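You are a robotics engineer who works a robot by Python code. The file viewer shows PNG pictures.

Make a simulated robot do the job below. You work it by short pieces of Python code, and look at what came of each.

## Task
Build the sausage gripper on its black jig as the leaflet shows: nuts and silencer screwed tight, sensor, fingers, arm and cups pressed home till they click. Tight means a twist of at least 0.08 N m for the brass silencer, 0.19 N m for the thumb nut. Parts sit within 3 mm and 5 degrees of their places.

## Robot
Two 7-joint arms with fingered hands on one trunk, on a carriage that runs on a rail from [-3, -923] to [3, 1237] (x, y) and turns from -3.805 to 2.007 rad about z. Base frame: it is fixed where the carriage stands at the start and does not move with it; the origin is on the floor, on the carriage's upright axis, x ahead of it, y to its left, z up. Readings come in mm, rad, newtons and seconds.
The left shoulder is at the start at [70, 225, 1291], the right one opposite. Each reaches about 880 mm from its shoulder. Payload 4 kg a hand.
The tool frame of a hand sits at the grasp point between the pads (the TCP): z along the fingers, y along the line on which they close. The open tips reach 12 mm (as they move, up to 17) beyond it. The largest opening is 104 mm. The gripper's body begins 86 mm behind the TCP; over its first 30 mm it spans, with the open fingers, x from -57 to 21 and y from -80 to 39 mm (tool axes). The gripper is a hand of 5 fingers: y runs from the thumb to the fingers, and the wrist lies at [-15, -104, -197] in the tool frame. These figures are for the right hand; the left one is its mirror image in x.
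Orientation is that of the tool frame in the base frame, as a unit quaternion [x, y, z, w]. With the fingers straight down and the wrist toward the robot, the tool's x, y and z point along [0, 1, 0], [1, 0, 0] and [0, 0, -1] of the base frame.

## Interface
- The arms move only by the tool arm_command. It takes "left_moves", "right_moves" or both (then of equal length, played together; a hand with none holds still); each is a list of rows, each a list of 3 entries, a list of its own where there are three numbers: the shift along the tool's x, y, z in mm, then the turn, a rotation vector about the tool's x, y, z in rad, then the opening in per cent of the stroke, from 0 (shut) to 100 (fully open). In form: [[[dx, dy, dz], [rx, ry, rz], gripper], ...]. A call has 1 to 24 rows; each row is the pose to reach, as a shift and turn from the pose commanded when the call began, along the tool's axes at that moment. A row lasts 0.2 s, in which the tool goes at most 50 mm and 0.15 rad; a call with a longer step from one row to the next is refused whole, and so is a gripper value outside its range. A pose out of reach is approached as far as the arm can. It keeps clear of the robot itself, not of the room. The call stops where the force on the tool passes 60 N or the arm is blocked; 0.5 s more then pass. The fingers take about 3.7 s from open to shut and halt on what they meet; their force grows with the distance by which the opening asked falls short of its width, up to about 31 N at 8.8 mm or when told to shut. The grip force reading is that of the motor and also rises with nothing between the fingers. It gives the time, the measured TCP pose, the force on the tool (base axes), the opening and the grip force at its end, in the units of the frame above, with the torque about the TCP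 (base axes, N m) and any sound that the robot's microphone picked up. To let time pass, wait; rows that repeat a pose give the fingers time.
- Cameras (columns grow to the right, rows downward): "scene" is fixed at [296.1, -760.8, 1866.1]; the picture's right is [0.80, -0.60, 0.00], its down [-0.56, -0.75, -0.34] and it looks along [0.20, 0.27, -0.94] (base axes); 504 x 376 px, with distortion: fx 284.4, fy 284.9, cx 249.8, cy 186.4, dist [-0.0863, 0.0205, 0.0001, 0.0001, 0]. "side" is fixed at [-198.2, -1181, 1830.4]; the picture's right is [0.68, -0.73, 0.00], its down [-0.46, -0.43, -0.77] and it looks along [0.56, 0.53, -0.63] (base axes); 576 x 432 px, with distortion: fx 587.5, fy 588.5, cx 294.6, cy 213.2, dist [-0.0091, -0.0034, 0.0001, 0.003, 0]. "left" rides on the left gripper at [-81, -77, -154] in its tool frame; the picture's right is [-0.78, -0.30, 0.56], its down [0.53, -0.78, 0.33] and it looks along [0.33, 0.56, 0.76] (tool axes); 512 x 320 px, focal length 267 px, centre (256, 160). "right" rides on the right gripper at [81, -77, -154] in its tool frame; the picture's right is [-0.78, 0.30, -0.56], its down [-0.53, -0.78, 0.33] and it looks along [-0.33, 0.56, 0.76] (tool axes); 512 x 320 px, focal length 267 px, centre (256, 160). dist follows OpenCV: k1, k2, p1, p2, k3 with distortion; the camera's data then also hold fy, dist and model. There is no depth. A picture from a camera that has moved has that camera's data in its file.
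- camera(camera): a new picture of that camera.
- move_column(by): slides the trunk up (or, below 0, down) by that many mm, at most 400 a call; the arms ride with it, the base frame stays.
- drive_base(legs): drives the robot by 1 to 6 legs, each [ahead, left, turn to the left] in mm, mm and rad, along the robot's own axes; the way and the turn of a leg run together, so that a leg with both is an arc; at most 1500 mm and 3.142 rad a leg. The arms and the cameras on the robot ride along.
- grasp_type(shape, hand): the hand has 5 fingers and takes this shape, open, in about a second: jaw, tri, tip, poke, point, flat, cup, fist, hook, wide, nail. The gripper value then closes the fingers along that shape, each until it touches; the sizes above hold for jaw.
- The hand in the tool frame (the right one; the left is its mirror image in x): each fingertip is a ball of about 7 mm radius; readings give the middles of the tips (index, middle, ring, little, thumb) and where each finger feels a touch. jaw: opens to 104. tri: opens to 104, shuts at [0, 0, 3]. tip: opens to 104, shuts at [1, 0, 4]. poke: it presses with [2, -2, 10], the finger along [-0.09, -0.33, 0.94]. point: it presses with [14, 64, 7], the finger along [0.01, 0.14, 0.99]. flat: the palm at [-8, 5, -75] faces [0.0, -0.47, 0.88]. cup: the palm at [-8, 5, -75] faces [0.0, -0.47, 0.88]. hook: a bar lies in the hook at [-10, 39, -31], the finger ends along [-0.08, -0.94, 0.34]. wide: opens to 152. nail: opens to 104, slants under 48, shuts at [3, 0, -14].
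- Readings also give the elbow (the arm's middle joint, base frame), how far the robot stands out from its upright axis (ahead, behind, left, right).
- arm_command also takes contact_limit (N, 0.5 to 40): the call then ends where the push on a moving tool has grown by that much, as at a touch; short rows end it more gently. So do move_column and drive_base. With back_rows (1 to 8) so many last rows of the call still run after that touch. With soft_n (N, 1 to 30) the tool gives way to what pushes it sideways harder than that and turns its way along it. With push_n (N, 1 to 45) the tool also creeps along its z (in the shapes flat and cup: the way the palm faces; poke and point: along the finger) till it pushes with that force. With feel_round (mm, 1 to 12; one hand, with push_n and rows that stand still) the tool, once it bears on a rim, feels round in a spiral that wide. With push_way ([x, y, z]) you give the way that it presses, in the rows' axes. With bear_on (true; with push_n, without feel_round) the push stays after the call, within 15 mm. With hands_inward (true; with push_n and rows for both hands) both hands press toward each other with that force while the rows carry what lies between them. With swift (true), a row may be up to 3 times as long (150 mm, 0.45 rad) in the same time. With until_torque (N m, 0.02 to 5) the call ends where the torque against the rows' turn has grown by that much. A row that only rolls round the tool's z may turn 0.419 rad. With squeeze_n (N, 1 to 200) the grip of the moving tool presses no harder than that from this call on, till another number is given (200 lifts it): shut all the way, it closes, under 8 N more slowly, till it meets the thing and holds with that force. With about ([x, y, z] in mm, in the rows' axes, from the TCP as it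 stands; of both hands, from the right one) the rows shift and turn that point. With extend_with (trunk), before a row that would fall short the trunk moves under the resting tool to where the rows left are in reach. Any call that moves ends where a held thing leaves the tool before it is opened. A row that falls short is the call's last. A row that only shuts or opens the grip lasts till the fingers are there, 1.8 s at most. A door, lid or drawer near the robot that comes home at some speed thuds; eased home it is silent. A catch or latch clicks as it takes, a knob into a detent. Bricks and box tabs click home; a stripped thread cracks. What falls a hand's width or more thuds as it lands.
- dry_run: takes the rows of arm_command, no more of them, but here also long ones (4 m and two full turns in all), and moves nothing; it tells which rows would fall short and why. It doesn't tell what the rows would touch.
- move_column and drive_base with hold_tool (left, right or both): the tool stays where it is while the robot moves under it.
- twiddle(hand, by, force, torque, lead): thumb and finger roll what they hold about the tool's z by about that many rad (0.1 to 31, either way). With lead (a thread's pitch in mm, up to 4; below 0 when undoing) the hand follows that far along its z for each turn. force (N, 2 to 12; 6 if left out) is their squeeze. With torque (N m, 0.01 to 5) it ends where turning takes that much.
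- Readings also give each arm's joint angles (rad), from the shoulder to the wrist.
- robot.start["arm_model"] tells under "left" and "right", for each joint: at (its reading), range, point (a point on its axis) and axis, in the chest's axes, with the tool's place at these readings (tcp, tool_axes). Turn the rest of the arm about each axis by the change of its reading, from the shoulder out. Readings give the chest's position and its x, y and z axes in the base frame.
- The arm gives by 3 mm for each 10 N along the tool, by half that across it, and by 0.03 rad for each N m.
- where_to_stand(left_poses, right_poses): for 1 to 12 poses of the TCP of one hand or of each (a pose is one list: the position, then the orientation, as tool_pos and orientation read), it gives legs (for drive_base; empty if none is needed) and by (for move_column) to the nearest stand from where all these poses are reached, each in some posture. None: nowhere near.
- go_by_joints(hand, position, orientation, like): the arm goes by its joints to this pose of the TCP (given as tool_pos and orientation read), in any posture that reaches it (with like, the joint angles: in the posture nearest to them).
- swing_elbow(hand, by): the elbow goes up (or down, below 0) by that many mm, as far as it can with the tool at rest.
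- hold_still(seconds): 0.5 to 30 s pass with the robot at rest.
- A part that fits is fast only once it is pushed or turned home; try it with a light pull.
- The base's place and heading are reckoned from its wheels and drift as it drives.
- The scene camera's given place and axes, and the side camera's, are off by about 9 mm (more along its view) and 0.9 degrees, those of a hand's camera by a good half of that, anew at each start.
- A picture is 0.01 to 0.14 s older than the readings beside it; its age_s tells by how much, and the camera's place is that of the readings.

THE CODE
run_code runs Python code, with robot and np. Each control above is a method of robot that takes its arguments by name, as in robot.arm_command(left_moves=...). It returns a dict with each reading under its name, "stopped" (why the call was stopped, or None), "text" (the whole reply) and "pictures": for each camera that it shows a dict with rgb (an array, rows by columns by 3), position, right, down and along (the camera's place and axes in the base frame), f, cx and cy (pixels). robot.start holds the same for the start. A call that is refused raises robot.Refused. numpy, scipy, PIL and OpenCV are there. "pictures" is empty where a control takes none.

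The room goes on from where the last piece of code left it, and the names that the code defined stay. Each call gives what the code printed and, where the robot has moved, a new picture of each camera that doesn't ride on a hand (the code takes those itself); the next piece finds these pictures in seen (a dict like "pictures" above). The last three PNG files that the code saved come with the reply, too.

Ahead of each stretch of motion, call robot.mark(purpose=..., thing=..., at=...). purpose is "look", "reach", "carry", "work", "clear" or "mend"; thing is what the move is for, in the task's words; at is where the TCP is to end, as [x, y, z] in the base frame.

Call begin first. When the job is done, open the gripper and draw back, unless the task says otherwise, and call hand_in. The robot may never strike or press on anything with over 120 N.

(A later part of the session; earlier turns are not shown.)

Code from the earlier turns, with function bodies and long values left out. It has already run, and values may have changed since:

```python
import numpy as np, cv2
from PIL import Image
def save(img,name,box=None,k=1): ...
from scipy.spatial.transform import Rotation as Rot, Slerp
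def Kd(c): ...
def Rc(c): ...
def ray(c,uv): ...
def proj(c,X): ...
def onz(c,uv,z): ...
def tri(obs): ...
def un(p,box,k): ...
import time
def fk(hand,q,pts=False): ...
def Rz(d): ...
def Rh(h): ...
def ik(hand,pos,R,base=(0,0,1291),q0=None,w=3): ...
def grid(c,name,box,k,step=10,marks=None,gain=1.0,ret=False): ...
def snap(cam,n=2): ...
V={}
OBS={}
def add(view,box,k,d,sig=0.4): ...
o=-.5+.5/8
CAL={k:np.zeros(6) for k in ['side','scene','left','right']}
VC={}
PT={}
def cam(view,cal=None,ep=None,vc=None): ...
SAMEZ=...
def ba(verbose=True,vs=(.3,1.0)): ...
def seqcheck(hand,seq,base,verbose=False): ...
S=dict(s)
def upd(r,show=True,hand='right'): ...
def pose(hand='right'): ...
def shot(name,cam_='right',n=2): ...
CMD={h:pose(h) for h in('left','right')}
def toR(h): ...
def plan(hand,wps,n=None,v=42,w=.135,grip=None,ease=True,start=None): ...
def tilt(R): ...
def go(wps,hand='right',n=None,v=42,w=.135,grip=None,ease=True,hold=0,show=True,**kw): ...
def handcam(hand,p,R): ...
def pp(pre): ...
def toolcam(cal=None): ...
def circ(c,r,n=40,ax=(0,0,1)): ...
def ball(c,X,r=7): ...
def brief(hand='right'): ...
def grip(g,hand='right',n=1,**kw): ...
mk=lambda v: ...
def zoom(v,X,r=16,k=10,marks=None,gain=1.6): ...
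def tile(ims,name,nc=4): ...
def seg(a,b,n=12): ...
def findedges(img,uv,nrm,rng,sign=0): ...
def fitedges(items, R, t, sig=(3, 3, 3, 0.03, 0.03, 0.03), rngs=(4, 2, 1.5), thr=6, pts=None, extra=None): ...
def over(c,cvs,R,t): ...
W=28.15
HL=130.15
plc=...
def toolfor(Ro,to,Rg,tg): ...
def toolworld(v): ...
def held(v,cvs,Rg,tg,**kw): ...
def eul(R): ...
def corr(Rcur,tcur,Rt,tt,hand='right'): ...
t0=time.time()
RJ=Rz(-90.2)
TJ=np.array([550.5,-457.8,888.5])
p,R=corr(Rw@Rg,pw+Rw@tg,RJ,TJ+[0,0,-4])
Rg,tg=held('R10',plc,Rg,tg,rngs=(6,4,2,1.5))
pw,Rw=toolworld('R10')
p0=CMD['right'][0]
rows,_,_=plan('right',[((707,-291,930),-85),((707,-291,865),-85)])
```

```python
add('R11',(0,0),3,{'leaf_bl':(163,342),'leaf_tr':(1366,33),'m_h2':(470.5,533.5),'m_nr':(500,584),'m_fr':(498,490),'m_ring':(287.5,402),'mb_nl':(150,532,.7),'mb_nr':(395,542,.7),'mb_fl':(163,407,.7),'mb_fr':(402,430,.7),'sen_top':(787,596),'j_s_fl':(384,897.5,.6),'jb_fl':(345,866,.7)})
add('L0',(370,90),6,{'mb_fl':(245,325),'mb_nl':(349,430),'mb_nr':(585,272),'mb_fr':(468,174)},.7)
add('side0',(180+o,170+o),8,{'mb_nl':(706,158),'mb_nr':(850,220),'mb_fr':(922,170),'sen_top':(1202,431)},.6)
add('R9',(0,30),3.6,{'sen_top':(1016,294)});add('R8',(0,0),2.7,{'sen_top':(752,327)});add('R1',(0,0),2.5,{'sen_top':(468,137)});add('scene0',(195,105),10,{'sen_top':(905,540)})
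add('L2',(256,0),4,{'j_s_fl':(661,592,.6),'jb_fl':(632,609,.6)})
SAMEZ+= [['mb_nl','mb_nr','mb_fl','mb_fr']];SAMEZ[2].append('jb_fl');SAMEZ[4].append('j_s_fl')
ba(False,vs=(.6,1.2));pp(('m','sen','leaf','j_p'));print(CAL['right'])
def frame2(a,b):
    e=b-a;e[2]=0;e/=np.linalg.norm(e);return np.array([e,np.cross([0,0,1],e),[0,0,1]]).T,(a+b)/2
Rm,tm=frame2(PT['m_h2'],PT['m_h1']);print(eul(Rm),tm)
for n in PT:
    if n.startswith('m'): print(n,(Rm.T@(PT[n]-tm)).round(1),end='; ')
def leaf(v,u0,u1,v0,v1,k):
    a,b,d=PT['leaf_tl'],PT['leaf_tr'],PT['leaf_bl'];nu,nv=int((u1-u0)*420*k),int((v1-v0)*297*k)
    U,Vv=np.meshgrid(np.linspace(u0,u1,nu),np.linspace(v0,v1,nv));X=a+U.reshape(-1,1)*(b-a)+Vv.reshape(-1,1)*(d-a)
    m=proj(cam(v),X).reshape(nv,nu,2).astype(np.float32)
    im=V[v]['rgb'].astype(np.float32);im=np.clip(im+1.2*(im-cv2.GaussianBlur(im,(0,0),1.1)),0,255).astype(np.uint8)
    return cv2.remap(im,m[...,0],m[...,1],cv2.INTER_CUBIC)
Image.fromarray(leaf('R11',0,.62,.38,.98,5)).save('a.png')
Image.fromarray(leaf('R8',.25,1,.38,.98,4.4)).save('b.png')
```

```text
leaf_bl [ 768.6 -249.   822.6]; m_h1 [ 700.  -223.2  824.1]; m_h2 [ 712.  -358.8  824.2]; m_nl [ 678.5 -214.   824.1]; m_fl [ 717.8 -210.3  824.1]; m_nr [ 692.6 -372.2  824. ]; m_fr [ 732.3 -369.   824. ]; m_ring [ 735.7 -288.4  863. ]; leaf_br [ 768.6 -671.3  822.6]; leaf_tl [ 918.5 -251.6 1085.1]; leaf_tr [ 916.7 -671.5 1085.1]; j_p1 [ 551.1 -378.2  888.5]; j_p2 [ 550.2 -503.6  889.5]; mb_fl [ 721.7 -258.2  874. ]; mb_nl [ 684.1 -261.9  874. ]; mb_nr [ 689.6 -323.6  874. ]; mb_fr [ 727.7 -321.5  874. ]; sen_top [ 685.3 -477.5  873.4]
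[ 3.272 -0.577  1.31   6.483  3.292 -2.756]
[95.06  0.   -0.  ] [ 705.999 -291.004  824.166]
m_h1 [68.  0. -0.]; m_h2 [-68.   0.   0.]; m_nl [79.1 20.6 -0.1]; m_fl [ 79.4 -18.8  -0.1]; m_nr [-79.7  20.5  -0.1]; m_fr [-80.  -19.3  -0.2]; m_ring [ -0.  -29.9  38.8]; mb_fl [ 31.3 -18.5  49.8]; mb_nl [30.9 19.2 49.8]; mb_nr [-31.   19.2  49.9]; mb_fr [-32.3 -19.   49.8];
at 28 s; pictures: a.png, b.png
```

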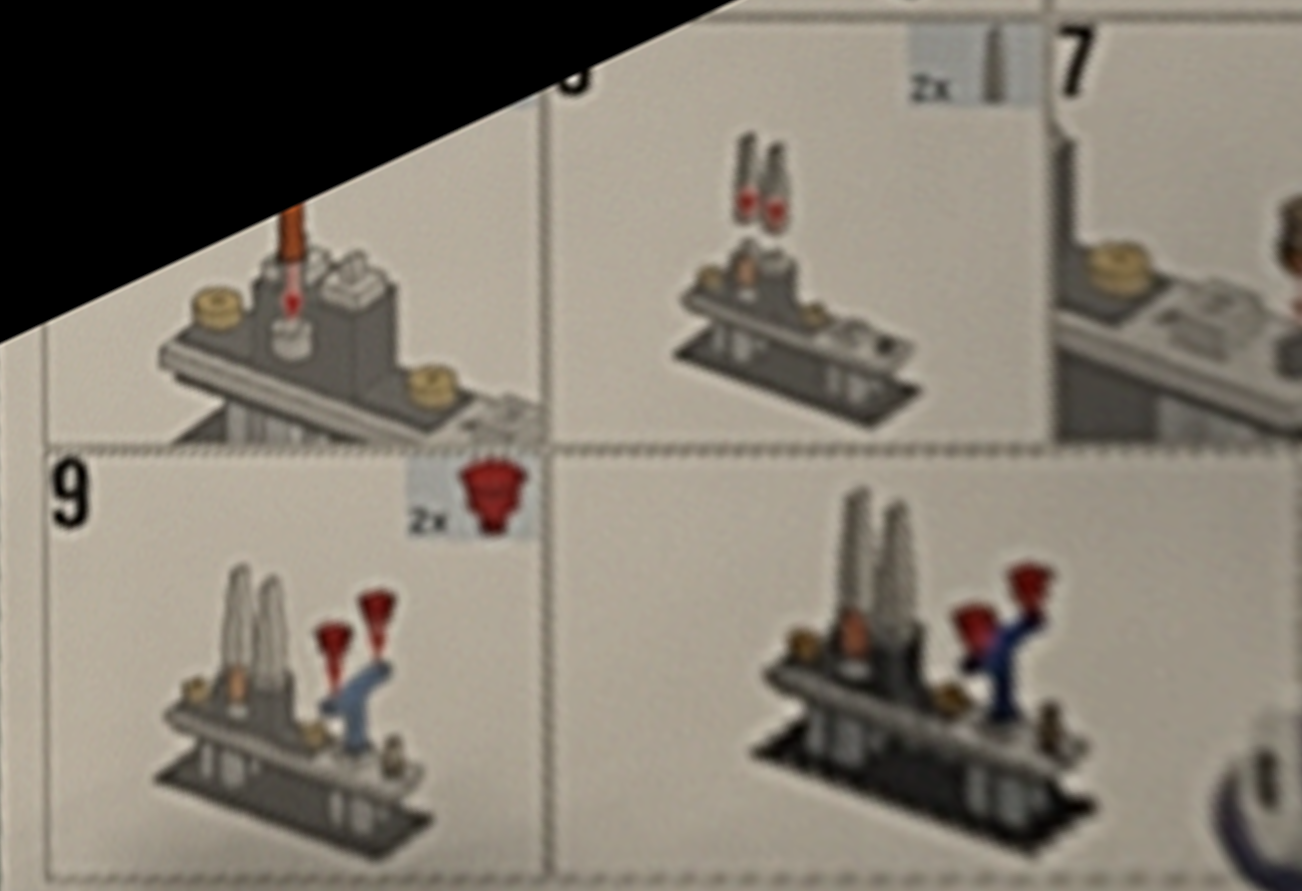

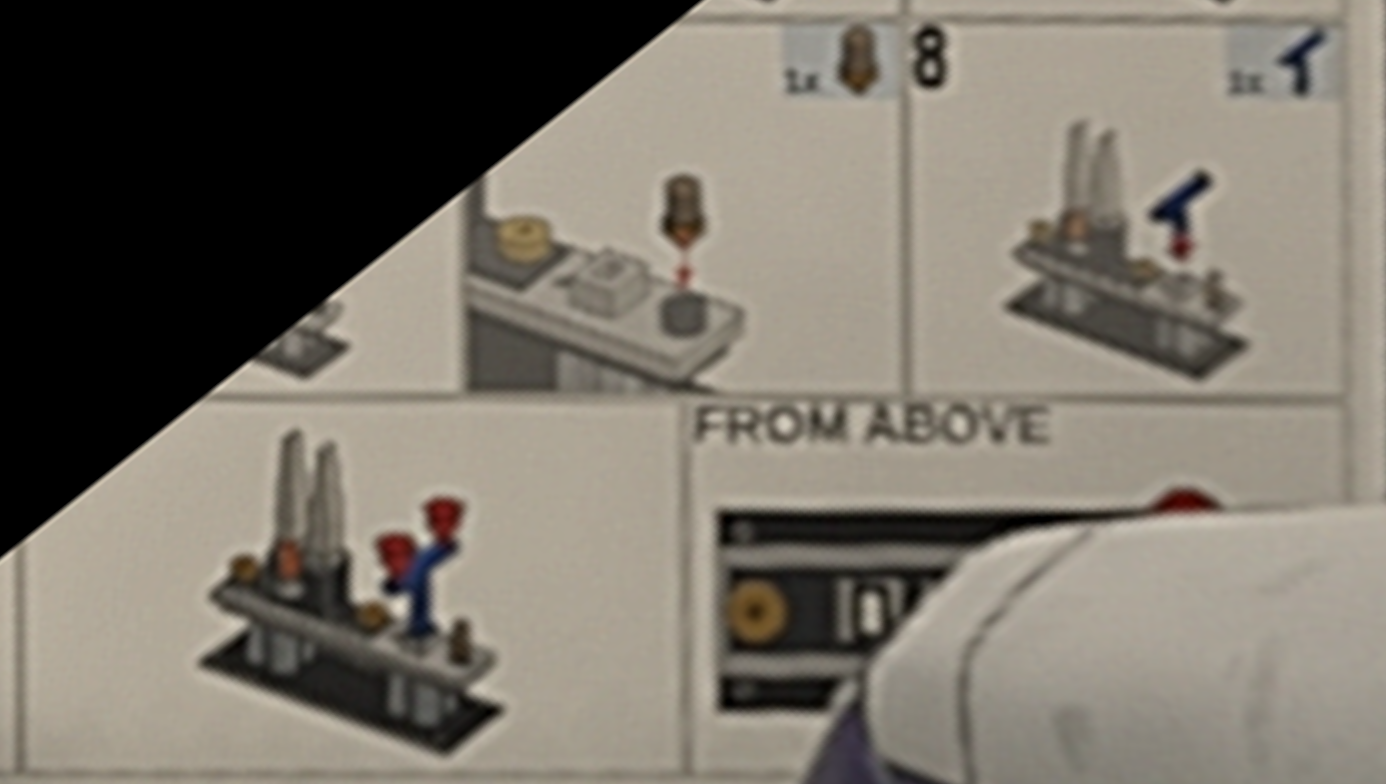

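```python
go([((695,-305,960),-70),((706,-291,920),-84.94)],grip=80);print(S['right_fingertips'],S['right_joint angles'],S['right_elbow'],S['chest position'])
shot('R12');c=cam('R12')
grid(V['R12'],'a.png',(0,0,380,320),3.6,step=20,gain=1.3)
print({n:(proj(c,PT[n])[0]*3.6).round().tolist() for n in PT if n[0] in 'ms'})
```

```text
t 29.9 pos [ 706.8 -291.   920.7] hd -85.07 [-0.22 -0.12] F [0.1, 1.4, 0.2] M [0.03, 0.01, 0.04] open 88.5 gf 7.4 stop  {}
[[7.4, 48.4, 6.4], [-9.3, 49.3, 3.7], [-24.9, -6.7, -55.0], [-36.4, -8.8, -62.1], [0.0, -48.7, 3.1]] [0.846, -0.003, -0.01, 0.901, -0.635, -1.957, 1.799] [402.4, -341.6, 1080.8] [-0.9, -299.8, 1291.1]
{'m_h1': [590.0, 1107.0], 'm_h2': [804.0, 630.0], 'm_nl': [647.0, 1191.0], 'm_fl': [488.0, 1133.0], 'm_nr': [869.0, 634.0], 'm_fr': [767.0, 567.0], 'm_ring': [669.0, 752.0], 'mb_fl': [669.0, 901.0], 'mb_nl': [819.0, 972.0], 'mb_nr': [904.0, 728.0], 'mb_fr': [783.0, 647.0], 'sen_top': [1074.0, 378.0]}
at 30 s; pictures: scene, side, a.png
```

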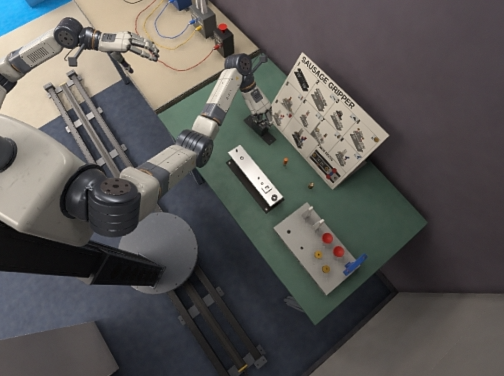

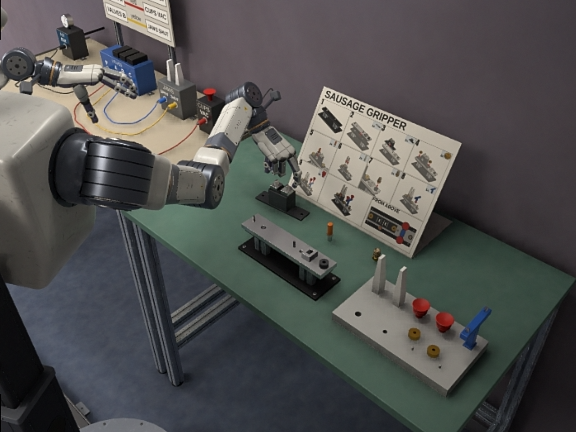

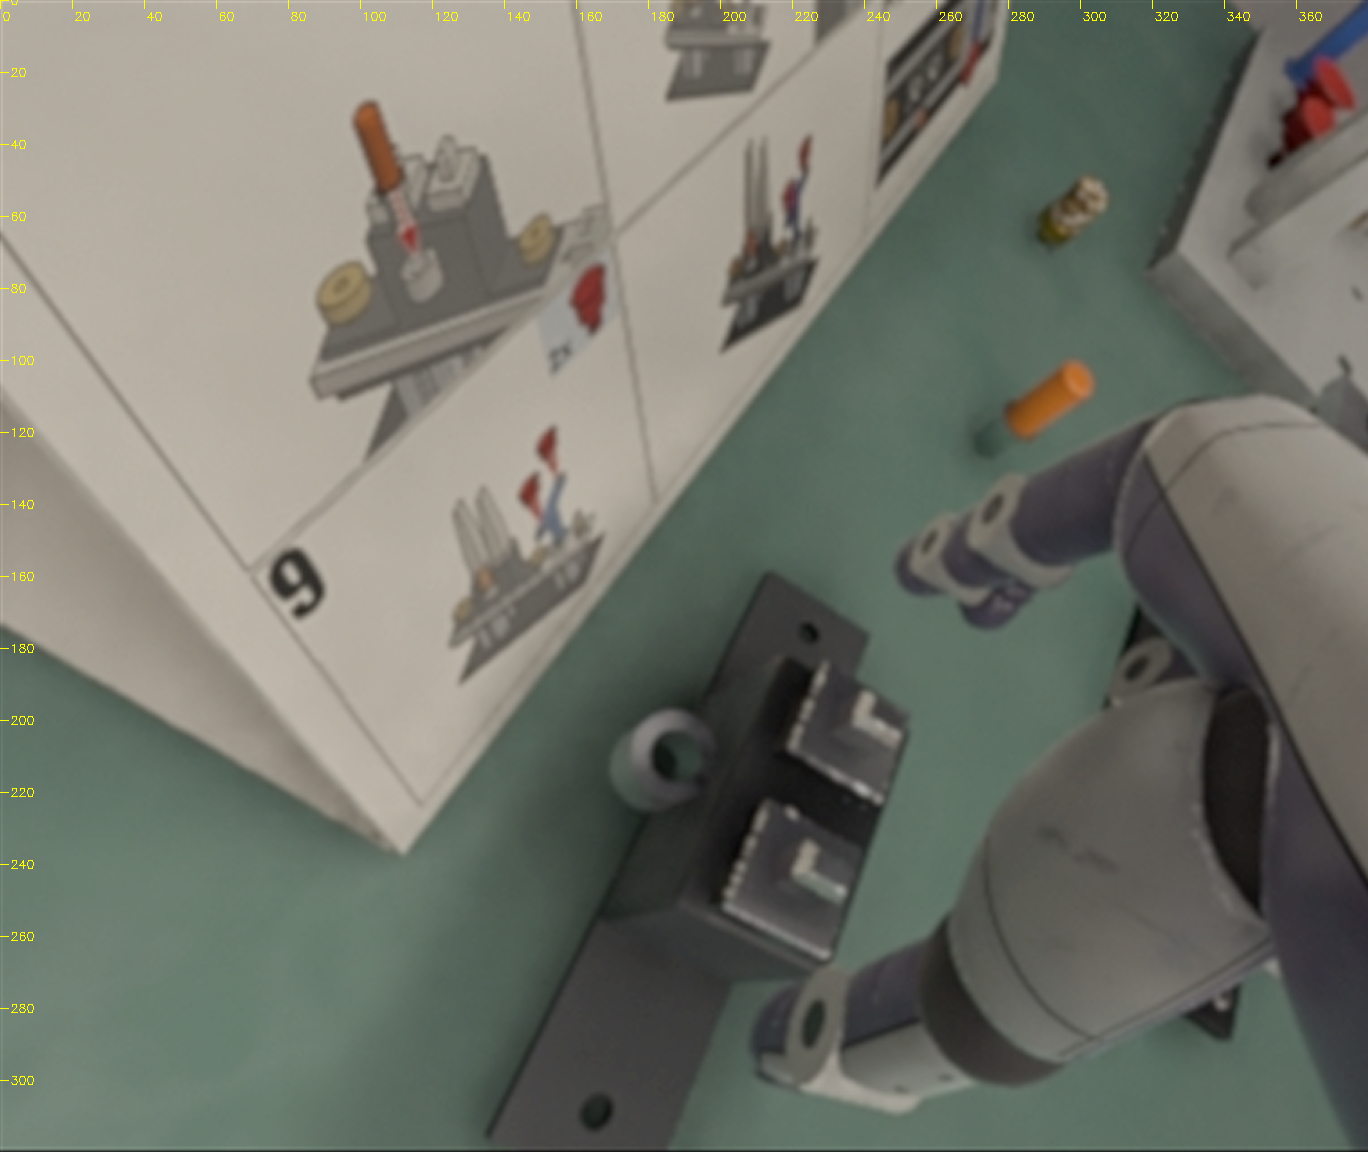

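```python
add('R12',(0,0),3.6,{'m_h1':(596,1111),'m_h2':(809,633),'m_fl':(490,1138,.6),'m_nr':(871,635),'m_fr':(769,571),'m_ring':(674,755,.6),'mb_fl':(677,901,1),'mb_fr':(783,652,1),'sen_top':(1077,381),'leaf_bl':(404,856),'leaf_br':(997,79),'t_fl':(1175,247,.7),'sil_top':(1094,192,.8)})
add('R1',(0,0),2.5,{'sil_top':(569,287,.8)});add('scene0',(195,105),10,{'sil_top':(1166,791,.6)});add('side0',(360+o,240+o),9,{'sil_top':(155,86,.6)})
ba(False,vs=(.6,1.2));Rm,tm=frame2(PT['m_h2'],PT['m_h1']);print(eul(Rm),tm,CAL['right'],VC['R12'])
for n in PT:
    if n.startswith('m'): print(n,(Rm.T@(PT[n]-tm)).round(1),end='; ')
pp(('s','j_p'))
go([((tm[0],tm[1],863),-84.9)],v=12,contact_limit=5)
shot('R13')
if not S['stopped']:
    grip(0,n=2);shot('R14')
    grid(V['R14'],'a.png',(120,90,380,320),4,step=20,gain=1.5)
```

```text
[95.13  0.   -0.  ] [ 705.392 -290.987  824.573] [ 3.153 -0.668  1.325  6.832  3.302 -3.214] [ 0.425 -0.097 -0.059  0.005 -0.315  0.473]
m_h1 [68.   0.  -0.1]; m_h2 [-68.    0.    0.1]; m_nl [79.1 20.3 -0.1]; m_fl [ 79.5 -19.2  -0.1]; m_nr [-79.7  20.2  -0.2]; m_fr [-79.8 -19.5  -0.2]; m_ring [ -0.  -30.   38.9]; mb_fl [ 31.  -18.7  49.7]; mb_nl [30.9 18.9 49.6]; mb_nr [-30.9  18.9  49.7]; mb_fr [-32.1 -19.3  49.6]; j_p1 [ 550.9 -378.1  888.7]; j_p2 [ 549.9 -503.5  889.8]; sen_top [ 685.  -477.2  873.6]; sil_top [ 705.3 -609.2  854.7]
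t 32.5 pos [ 705.6 -289.8  862.7] hd -84.96 [-0.22 -0.12] F [-0.4, 0.1, 0.1] M [0.03, -0.01, 0.01] open 84.8 gf 0.1 stop  {}
t 34.9 pos [ 705.6 -289.7  862.6] hd -84.84 [-0.11 -0.12] F [0.9, 1.0, 0.0] M [0.1, -0.01, 0.06] open 51.1 gf 30.9 stop  {'mean force': [0.07, -0.22, -0.01], 'touch': [[8.9, 32.4, 4.1], [-9.6, 32.4, 3.0], None, None, [0.2, -31.1, 3.1]]}
tips [[8.6, 37.0, 4.6], [-8.9, 37.5, 2.9], [-25.6, -7.2, -62.0], [-35.5, -6.4, -68.7], [-0.4, -36.7, 2.6]]
at 35 s; pictures: scene, side, a.png
```

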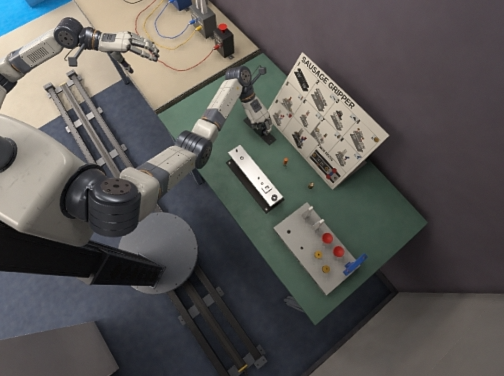

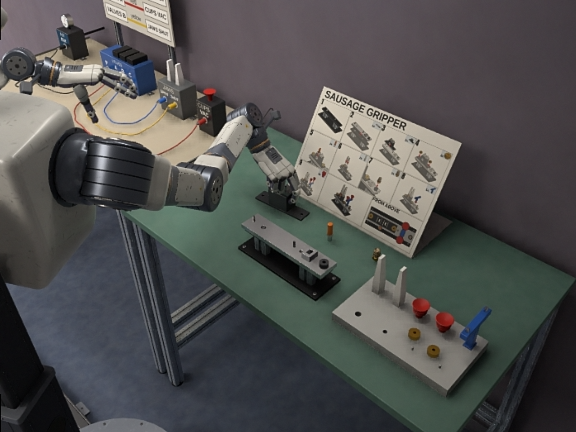

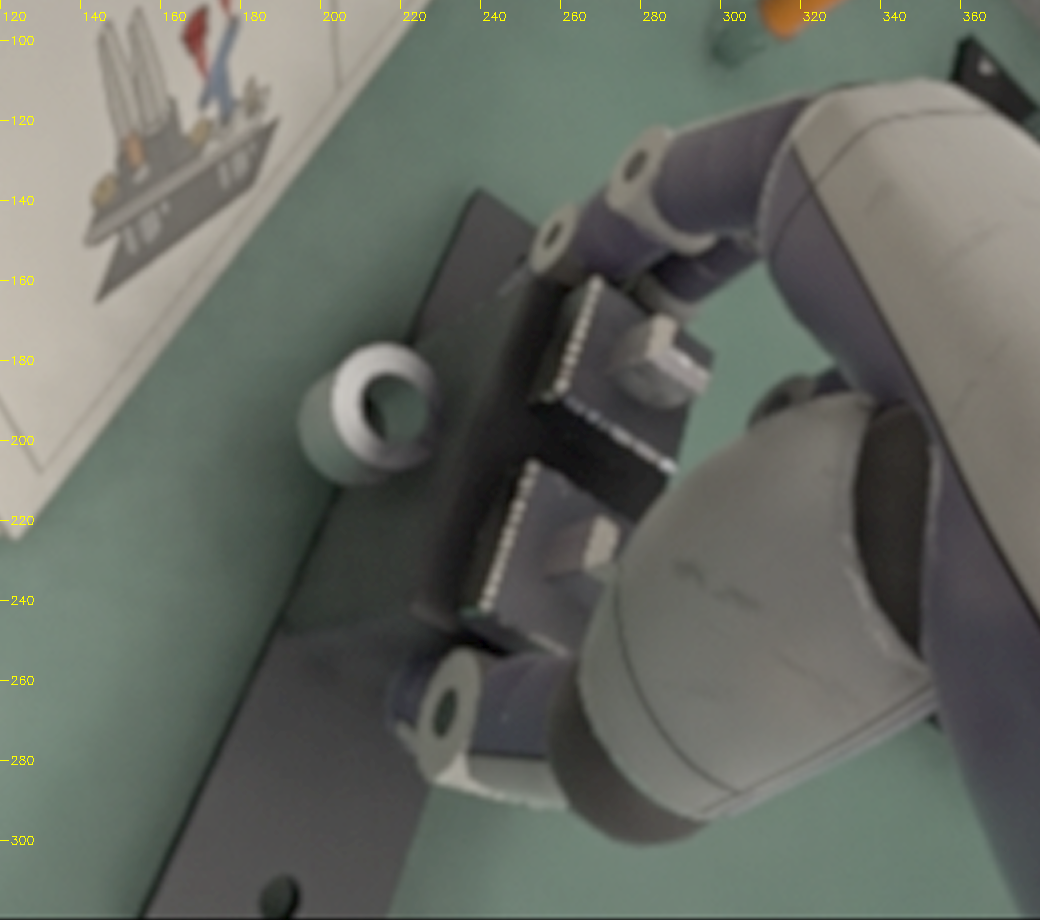

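```python
mdc=[seg((36,-20,0),(76,-20,0),12),seg((-78,-20,0),(-44,-20,0),10),circ((68,0,0),3.4,16),seg((-80,-18,0),(-80,-5,0),6),seg((58,20,0),(70,20,0),6),circ((0,-30,39),11,30)[:],circ((0,-30,39),6.3,20)]
Rg0=np.array([[0,-1,0],[-1,0,0],[0,0,-1.]]).T
robot.mark(purpose='carry',thing='gripper body',at=[550.6,-413,931])
go([((704,-292,890),-84),((665,-325,965),-45),((610,-370,985),10)],v=36)
shot('R15');print(S['right_joint angles'])
go([((556,-410,975),80),((550.6,-412.9,965),89.8)]);print(S['right_joint angles'],S['right_elbow'])
shot('R16');shot('L16','left')
for v in ['R13','R14','R15','R16']:
    Rg,tg=held(v,mdc,Rg0,np.array([0,.5,38.]),sig=(2,1,1,.02,.02,.02))
grid(V['R16'],'a.png',(80,60,380,320),4.4,step=20,gain=1.4,marks=over(toolcam(),mdc,Rg,tg))
grid(V['L16'],'b.png',(380,10,512,170),5,step=20,gain=1.2)
```

```text
t 38.2 pos [ 609.6 -370.6  984.2] hd 10.23 [-0.23 -0.1 ] F [-0.1, 0.6, -4.3] M [0.0, -0.02, -0.01] open 49.1 gf 31.5 stop  {'touch': [[9.2, 31.9, 3.4], [-8.9, 32.5, 2.7], None, None, [-0.9, -32.1, 3.4]]}
[0.183, 0.461, 0.059, 2.094, 0.257, -1.662, 0.412]
t 40.9 pos [ 550.9 -414.1  964.4] hd 89.77 [-0.23 -0.23] F [0.4, -0.4, -4.7] M [-0.05, 0.03, 0.02] open 49.1 gf 31.5 stop  {'touch': [[9.2, 32.0, 4.1], [-9.2, 30.7, 4.7], None, None, [0.2, -31.4, 3.0]]}
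[0.03, 0.773, 0.209, 1.881, 1.349, -1.576, -0.894] [302.8, -667.4, 1052.1]
fit n 76 mad 0.22 t [-1.86  0.75 38.3 ] drot deg [ 0.15  1.15 -0.8 ] sd [0.16 0.17 0.33] [0.15 0.17 0.11]
fit n 75 mad 0.19 t [-1.78  0.76 38.17] drot deg [ 0.09  1.24 -0.75] sd [0.15 0.17 0.33] [0.15 0.17 0.1 ]
fit n 48 mad 0.33 t [ 2.52 -0.99 38.41] drot deg [ 0.73  2.06 -0.8 ] sd [0.27 0.21 0.81] [0.55 0.32 0.2 ]
fit n 42 mad 0.27 t [ 2.69  0.32 38.37] drot deg [ 0.14  2.28 -0.75] sd [0.28 0.71 0.86] [0.81 0.29 0.27]
at 41 s; pictures: scene, side, a.png, b.png
```

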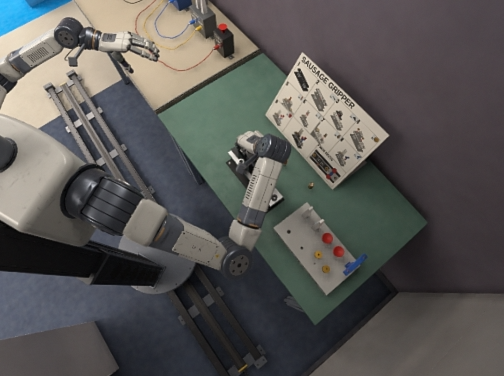

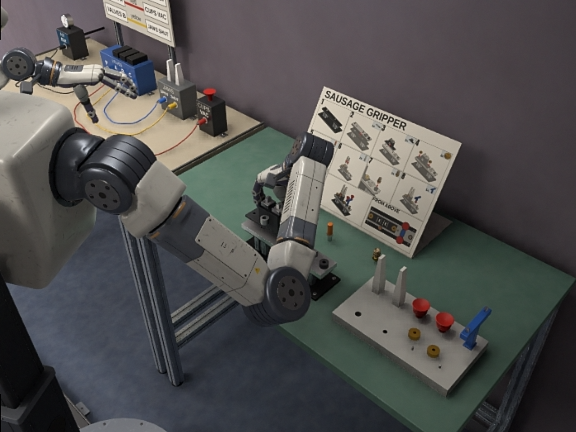

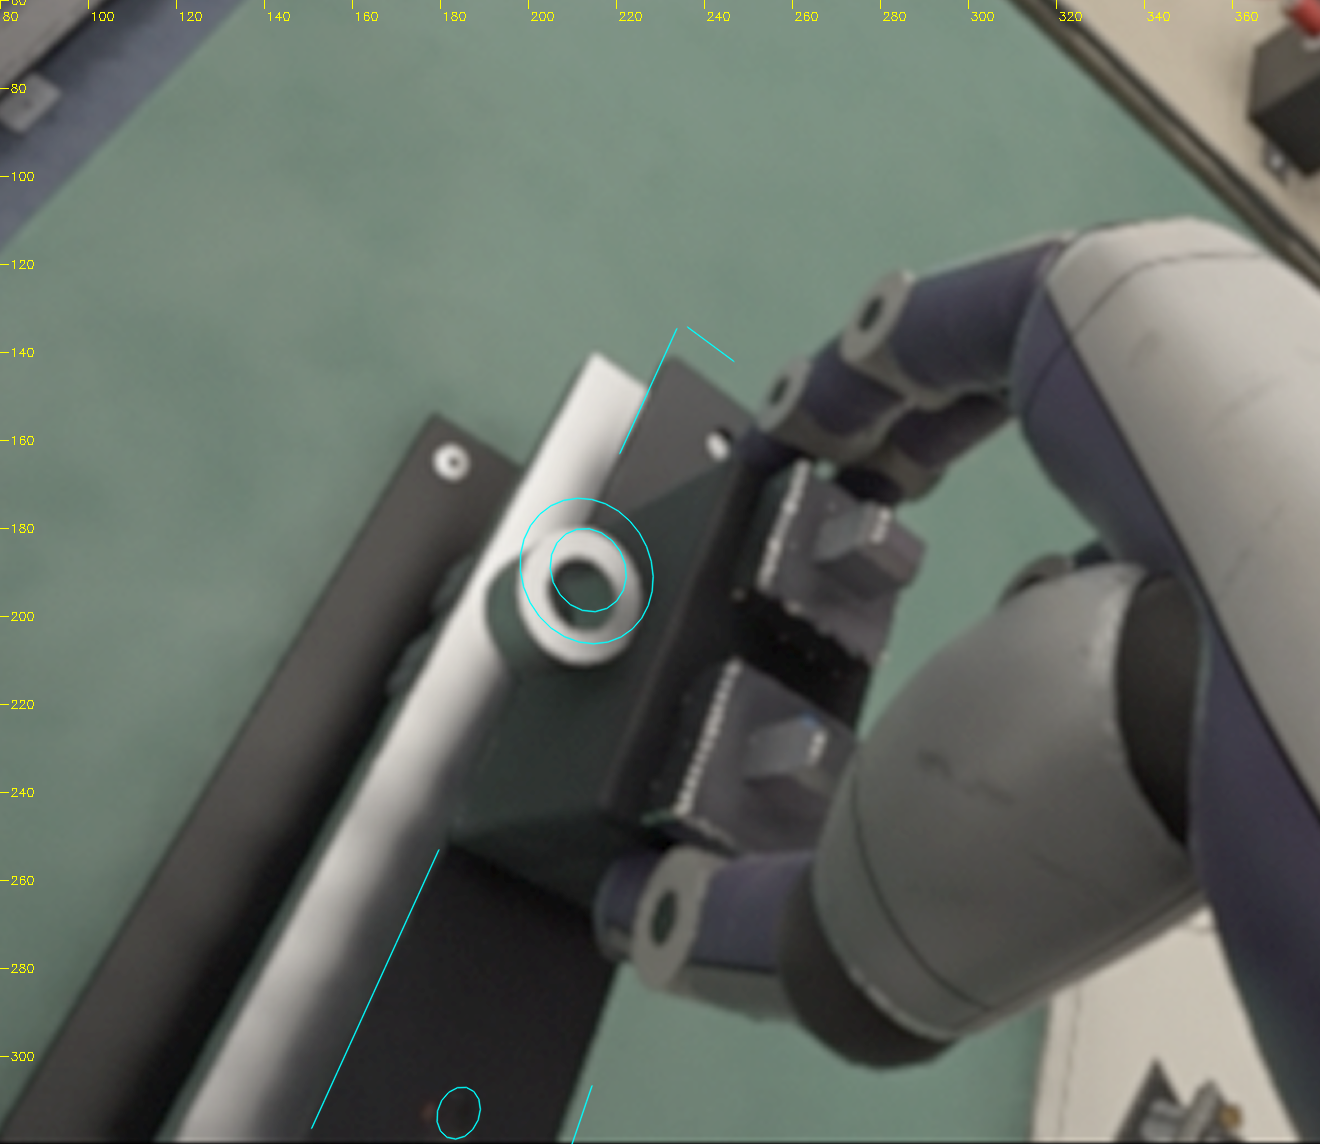

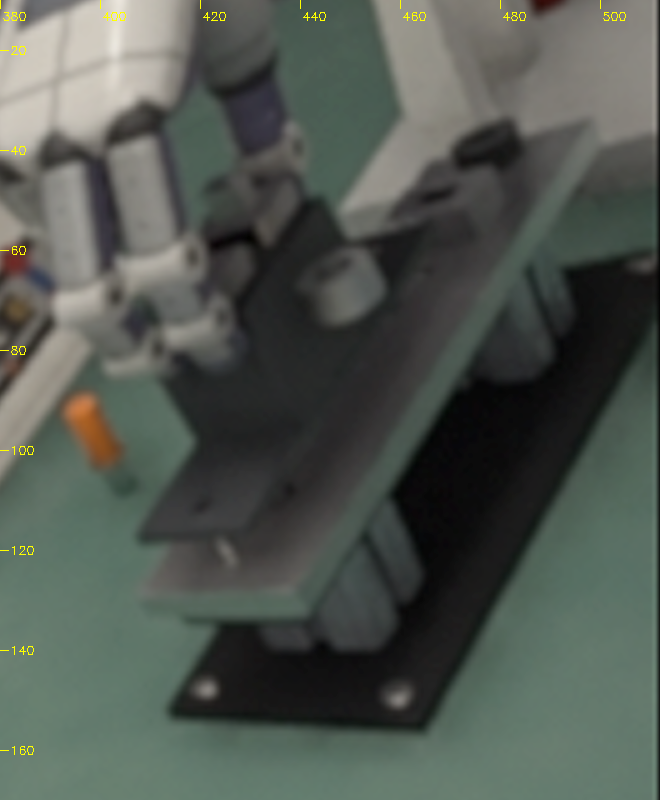

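```python
mdc=[seg((36,-20,-4),(76,-20,-4),12),seg((-78,-20,-4),(-44,-20,-4),10),circ((68,0,0),3.3,16),seg((-80,-18,0),(-80,-2,0),6),seg((58,20,0),(70,20,0),6),circ((0,-30,39),10,30)[:],circ((0,-30,39),5.5,20)]
add('R16',(80,60),4.4,{'jb_nl':(435,411,.6),'j_s_nl':(453,462,.5),'q_fr':(596,351)})
add('L16',(380,10),5,{'q_fr':(302,591,.8),'j_s_nl':(398,694,.6),'j_s_fl':(205,688,.6)})
ims=[]
for v,z in [('R13',38.5),('R15',44),('R16',45)]:
    pts=[(toolcam(),[(-68,0,0)],np.array([720/4.4+80,443/4.4+60]),.3)] if v=='R16' else None
    Rg,tg=held(v,mdc,Rg0,np.array([0,.5,z]),sig=(2,1,3,.04,.04,.04),pts=pts,thr=3)
    ims.append(grid(V[v],'',(140,120,300,320),4.4,step=20,gain=1.8,marks=over(toolcam(),mdc+[circ((-68,0,0),3.3)],Rg,tg),ret=True))
tile(ims[::2],'a.png',2)
pw,Rw=toolworld('R13');print(Rw.T@(tm-pw),np.degrees(Rot.from_matrix(Rw.T@Rm@Rg0.T).as_rotvec()))
```

```text
fit n 80 mad 0.16 t [-2.22  0.68 37.77] drot deg [ 0.07 -0.6  -0.1 ] sd [0.15 0.19 0.37] [0.15 0.17 0.1 ]
fit n 85 mad 0.32 t [-0.95 -1.32 45.97] drot deg [ 0.83  2.02 -0.72] sd [0.2  0.29 0.55] [0.16 0.19 0.11]
fit n 77 mad 0.40 t [-0.13 -2.   44.22] drot deg [ 1.48  1.84 -0.62] sd [0.34 0.62 1.09] [0.23 0.19 0.12]
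[-1.394 -0.329 37.739] [ 0.163 -0.145 -0.018]
at 41 s; pictures: a.png
```

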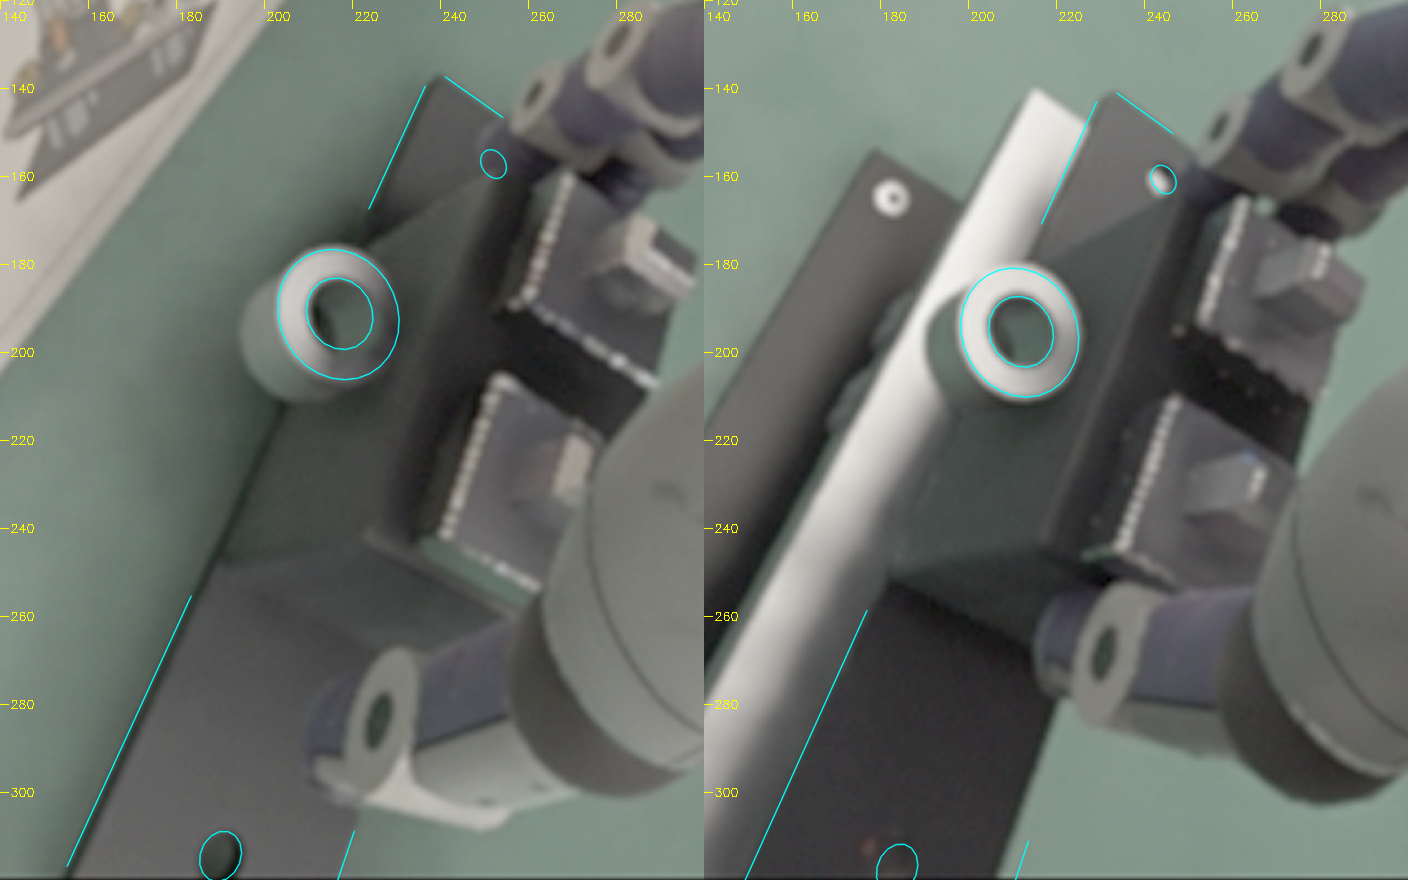

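```python
ims=[]
for v in ['R13','R15','R16']:
    im=np.clip((V[v]['rgb'].astype(float)-15)*2.2,0,255).astype(np.uint8)
    ims.append(grid(im,'',(135,130,300,320),3.2,step=20,gain=1.3,ret=True))
tile(ims,'a.png',3)
```

```text
at 41 s; pictures: a.png
```

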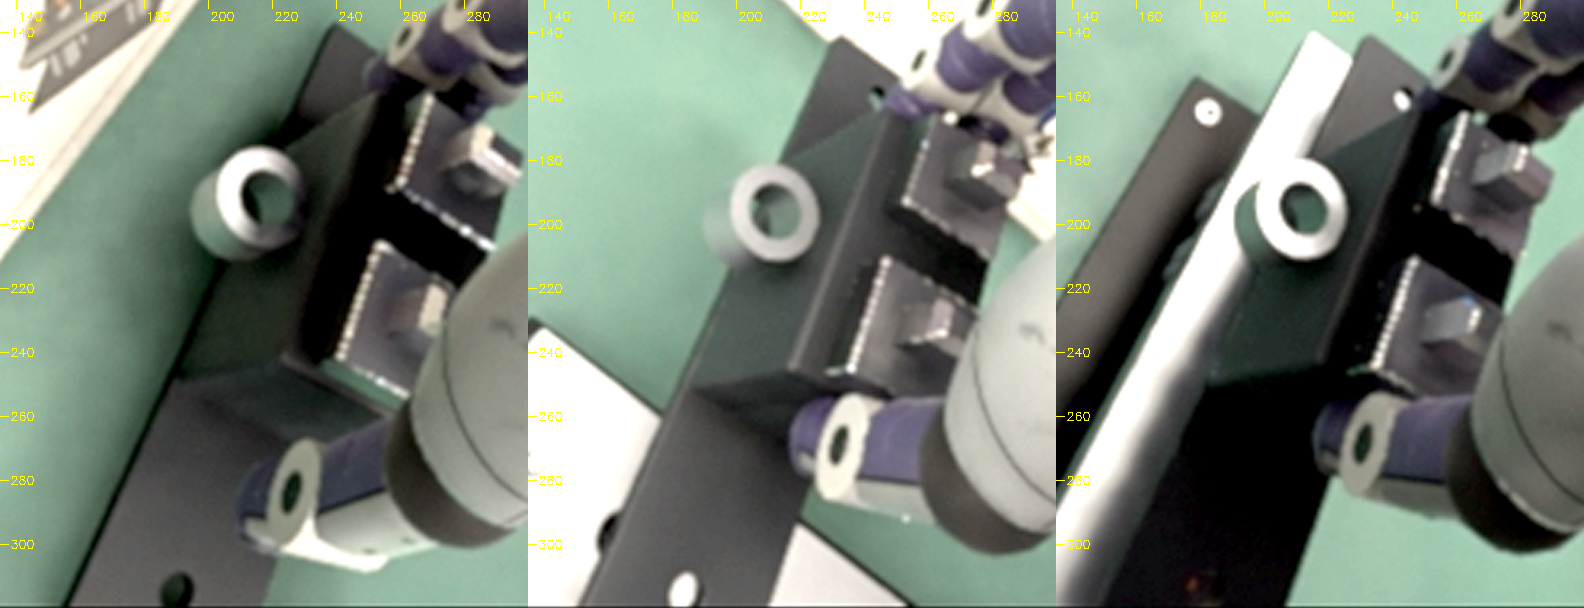

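```python
mdc=[seg((36,-19.7,-3),(76,-19.7,-3),12),seg((-78,-19.7,-3),(-48,-19.7,-3),10),circ((68,0,0),3.2,16),seg((-79.7,-18,0),(-79.7,0,0),8),seg((50,19.7,0),(68,19.7,0),10),circ((0,-30,39),10,30)[:],circ((0,-30,39),5.5,20)]
Rg13,tg13=held('R13',mdc,Rg0,np.array([-1.4,0,37.7]),sig=(1,1,1,.01,.01,.01),thr=3)
tc=toolcam()
def backp(c,uv,R,t,z):
    o_,v_=ray(c,uv);o_=R.T@(o_-t);v_=R.T@v_;return o_+v_*(z-o_[2])/v_[2]
Rg,tg=held('R15',mdc,Rot.from_rotvec([0,.05,0]).as_matrix()@Rg0,np.array([2,0,44.]),sig=(3,2,4,.08,.08,.08),thr=3,rngs=(5,3,2,1.5))
tile([grid(V[v],'',(140,120,300,320),4.4,step=20,gain=1.8,marks=over(tc,mdc+[circ((-68,0,0),3.2),seg((32,-19.7,50),(-32,-19.7,50)),seg((32,-19.7,50),(32,-19.7,0))],R_,t_),ret=True) for v,R_,t_ in [('R13',Rg13,tg13),('R15',Rg,tg)]],'a.png',2)
```

```text
fit n 87 mad 0.24 t [-2.    0.82 37.68] drot deg [ 0.01 -0.35 -0.52] sd [0.15 0.18 0.32] [0.13 0.16 0.1 ]
fit n 85 mad 0.14 t [ 0.59 -3.12 42.65] drot deg [ 1.31 -0.38 -0.66] sd [0.25 0.42 0.67] [0.16 0.16 0.11]
at 41 s; pictures: a.png
```

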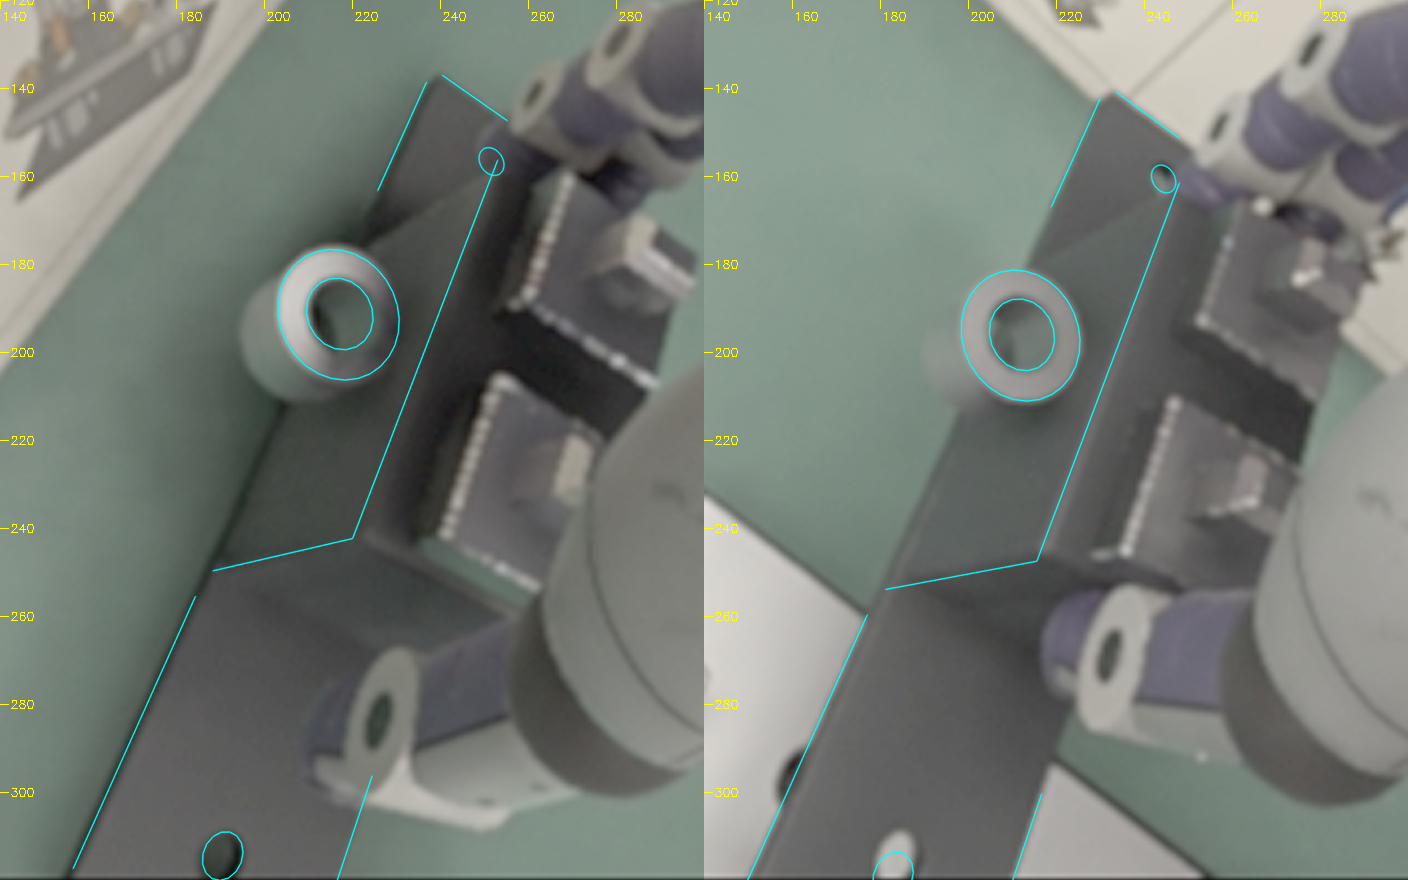

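```python
mdc2=[m for i,m in enumerate(mdc) if i!=2];mdc2[0]=seg((36,-19.8,-4),(76,-19.8,-4),12);mdc2[1]=seg((-78,-19.8,-4),(-48,-19.8,-4),10)
ex=lambda R,t:np.array([((R@[0,0,41]+t)[1]-.5)/.4])
pts=[(tc,[(68,0,-2)],np.array([183.6,314.0]),.3)]
Rg,tg=held('R15',mdc2,Rot.from_rotvec([0,.03,0]).as_matrix()@Rg0,np.array([0,0,46.]),sig=(3,2,4,.08,.08,.08),thr=3,rngs=(4,3,2,1.5),pts=pts,extra=ex)
Rg_,tg_=held('R15',mdc2,Rg,tg,sig=(3,2,4,.08,.08,.08),thr=3,rngs=(2,1.5),pts=pts)
print(np.degrees(Rot.from_matrix(Rg@Rg0.T).as_rotvec()),proj(tc,Rg@[68,0,-2]+tg),proj(tc,Rg@[-68,0,0]+tg))
RJ=Rz(-90.35);TJ=np.array([550.3,-458.2,888.7])
pl_all=[seg((-HL,-W,0),(HL,-W,0),40),seg((-HL,W,0),(HL,W,0),40),seg((-HL,-W,0),(-HL,W,0)),seg((HL,-W,0),(HL,W,0)),circ((-80,0,0),6.7,24),circ((-113.2,0,17.5),2.7),circ((22.8,0,17.5),2.7),circ((114.7,0,12.2),3.5)]
grid(V['R15'],'a.png',(0,100,380,320),3.6,step=20,gain=1.4,marks=over(tc,mdc2+[circ((-68,0,0),3.2),circ((68,0,0),3.2)],Rg,tg)+over(cam('R15'),pl_all,RJ,TJ))
```

```text
fit n 87 mad 0.26 t [-1.2  -0.21 47.01] drot deg [ 0.8  -0.13 -0.86] sd [0.14 0.17 0.33] [0.14 0.17 0.1 ]
fit n 87 mad 0.29 t [-1.22 -0.22 47.04] drot deg [-0.05 -0.03 -0.03] sd [0.15 0.18 0.34] [0.14 0.17 0.1 ]
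[ 0.814  1.589 -0.843] [[183.663 314.28 ]] [[244.55  160.385]]
at 41 s; pictures: a.png
```

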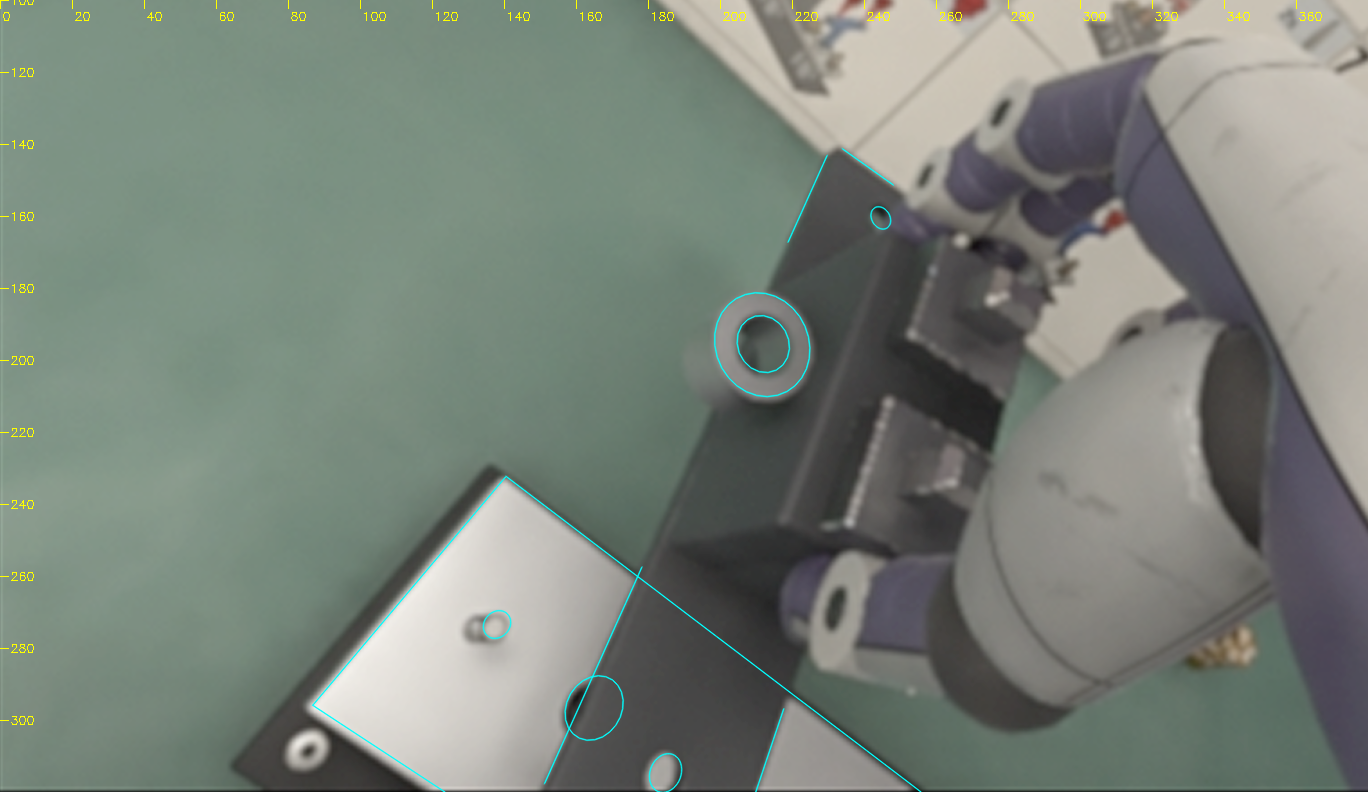

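```python
add('R15',(0,100),3.6,{'q_fl':(505,474),'q_fr':(306,708),'q_st1':(494,625,.6),'j_s_nl':(308,751,.6),'jb_nl':(228,766,.6),'jb_fl':(491,463,.6)})
add('R10',(0,30),2.5,{'q_fl':(211,71,.6),'q_fr':(15,232,.6),'q_st1':(201.5,148,.6),'j_s_nl':(87,381,.7),'jb_nl':(7,396,.7),'jb_fl':(104,300,3),'j_s_nr':(743,703,.8),'m_h2':(469,43,.6),'j_p1':(334,274,.8)});del OBS['R10']['jb_fl']
add('R11',(0,0),3,{'q_fl':(374,938,.6)})
SAMEZ.append(['q_fl','q_fr'])
ba(False,vs=(.6,1.2));pp(('q','j_p'));print(CAL['right'],VC['R16'],VC['R15'])
it=[(cam('R16'),[seg((-125,-W,0),(-85,-W,0),8),seg((-40,-W,0),(25,-W,0),14),seg((-HL,-26,0),(-HL,-18,0),4)]),
(cam('R15'),[seg((-HL,-24,0),(-HL,24,0)),seg((-125,W,0),(-95,W,0),8),seg((-125,-W,0),(-105,-W,0),6),seg((-45,W,0),(-15,W,0),8)]),
(cam('R10'),plc)]
RJ,TJ=fitedges(it,RJ,TJ,sig=(1,1,.5,.001,.001,.01));print(eul(RJ))
st=[TJ+RJ@[x,0,17.5] for x in(-113.2,22.8)]
Rg,tg=held('R16',[m for i,m in enumerate(mdc2) if i!=0],Rg,tg,sig=(.5,.3,.7,.005,.01,.005),thr=4,rngs=(2,1.5),extra=ex)
pw,Rw=toolworld('R16');print('mod',pw+Rw@tg,eul(Rw@Rg));print('holes',[pw+Rw@(tg+Rg@[x,0,-4]) for x in(-68,68)],'studs',st)
cL=cam('L16')
grid(V['L16'],'a.png',(395,45,485,145),8,marks=over(cL,[seg((-80,-20,0),(-80,20,0)),circ((-68,0,0),3),circ((0,-30,39),10)],Rw@Rg,pw+Rw@tg)+over(cL,pl_all[2:3]+pl_all[5:6],RJ,TJ),gain=1.6)
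```

```text
j_p1 [ 550.9 -377.8  888.5]; j_p2 [ 549.9 -503.4  889.7]; q_fl [ 579.7 -328.   890.4]; q_fr [ 522.9 -327.5  890.5]; q_st1 [ 551.1 -344.6  907.3]
[ 3.072 -0.621  1.564  7.307  3.413 -3.551] [ 0.163 -0.317 -0.273 -0.408 -0.19  -0.165] [ 0.512 -0.256 -0.284 -0.24  -0.624  0.096]
fit n 152 mad 0.11 t [ 549.56 -457.92  890.29] drot deg [-0.02  0.01 -0.31] sd [0.08 0.07 0.15] [0.05 0.06 0.05]
[-90.66   0.01  -0.02]
fit n 69 mad 0.38 t [-1.11 -0.3  46.68] drot deg [ 0.03  0.08 -0.07] sd [0.23 0.21 0.42] [0.15 0.32 0.19]
mod [ 552.766 -413.761  917.313] [-89.4    1.45  -0.96]
holes [array([ 551.947, -345.84 ,  912.197]), array([ 553.383, -481.814,  914.433])] studs [array([ 550.859, -344.718,  907.758]), array([ 549.3  , -480.709,  907.801])]
at 41 s; pictures: a.png
```

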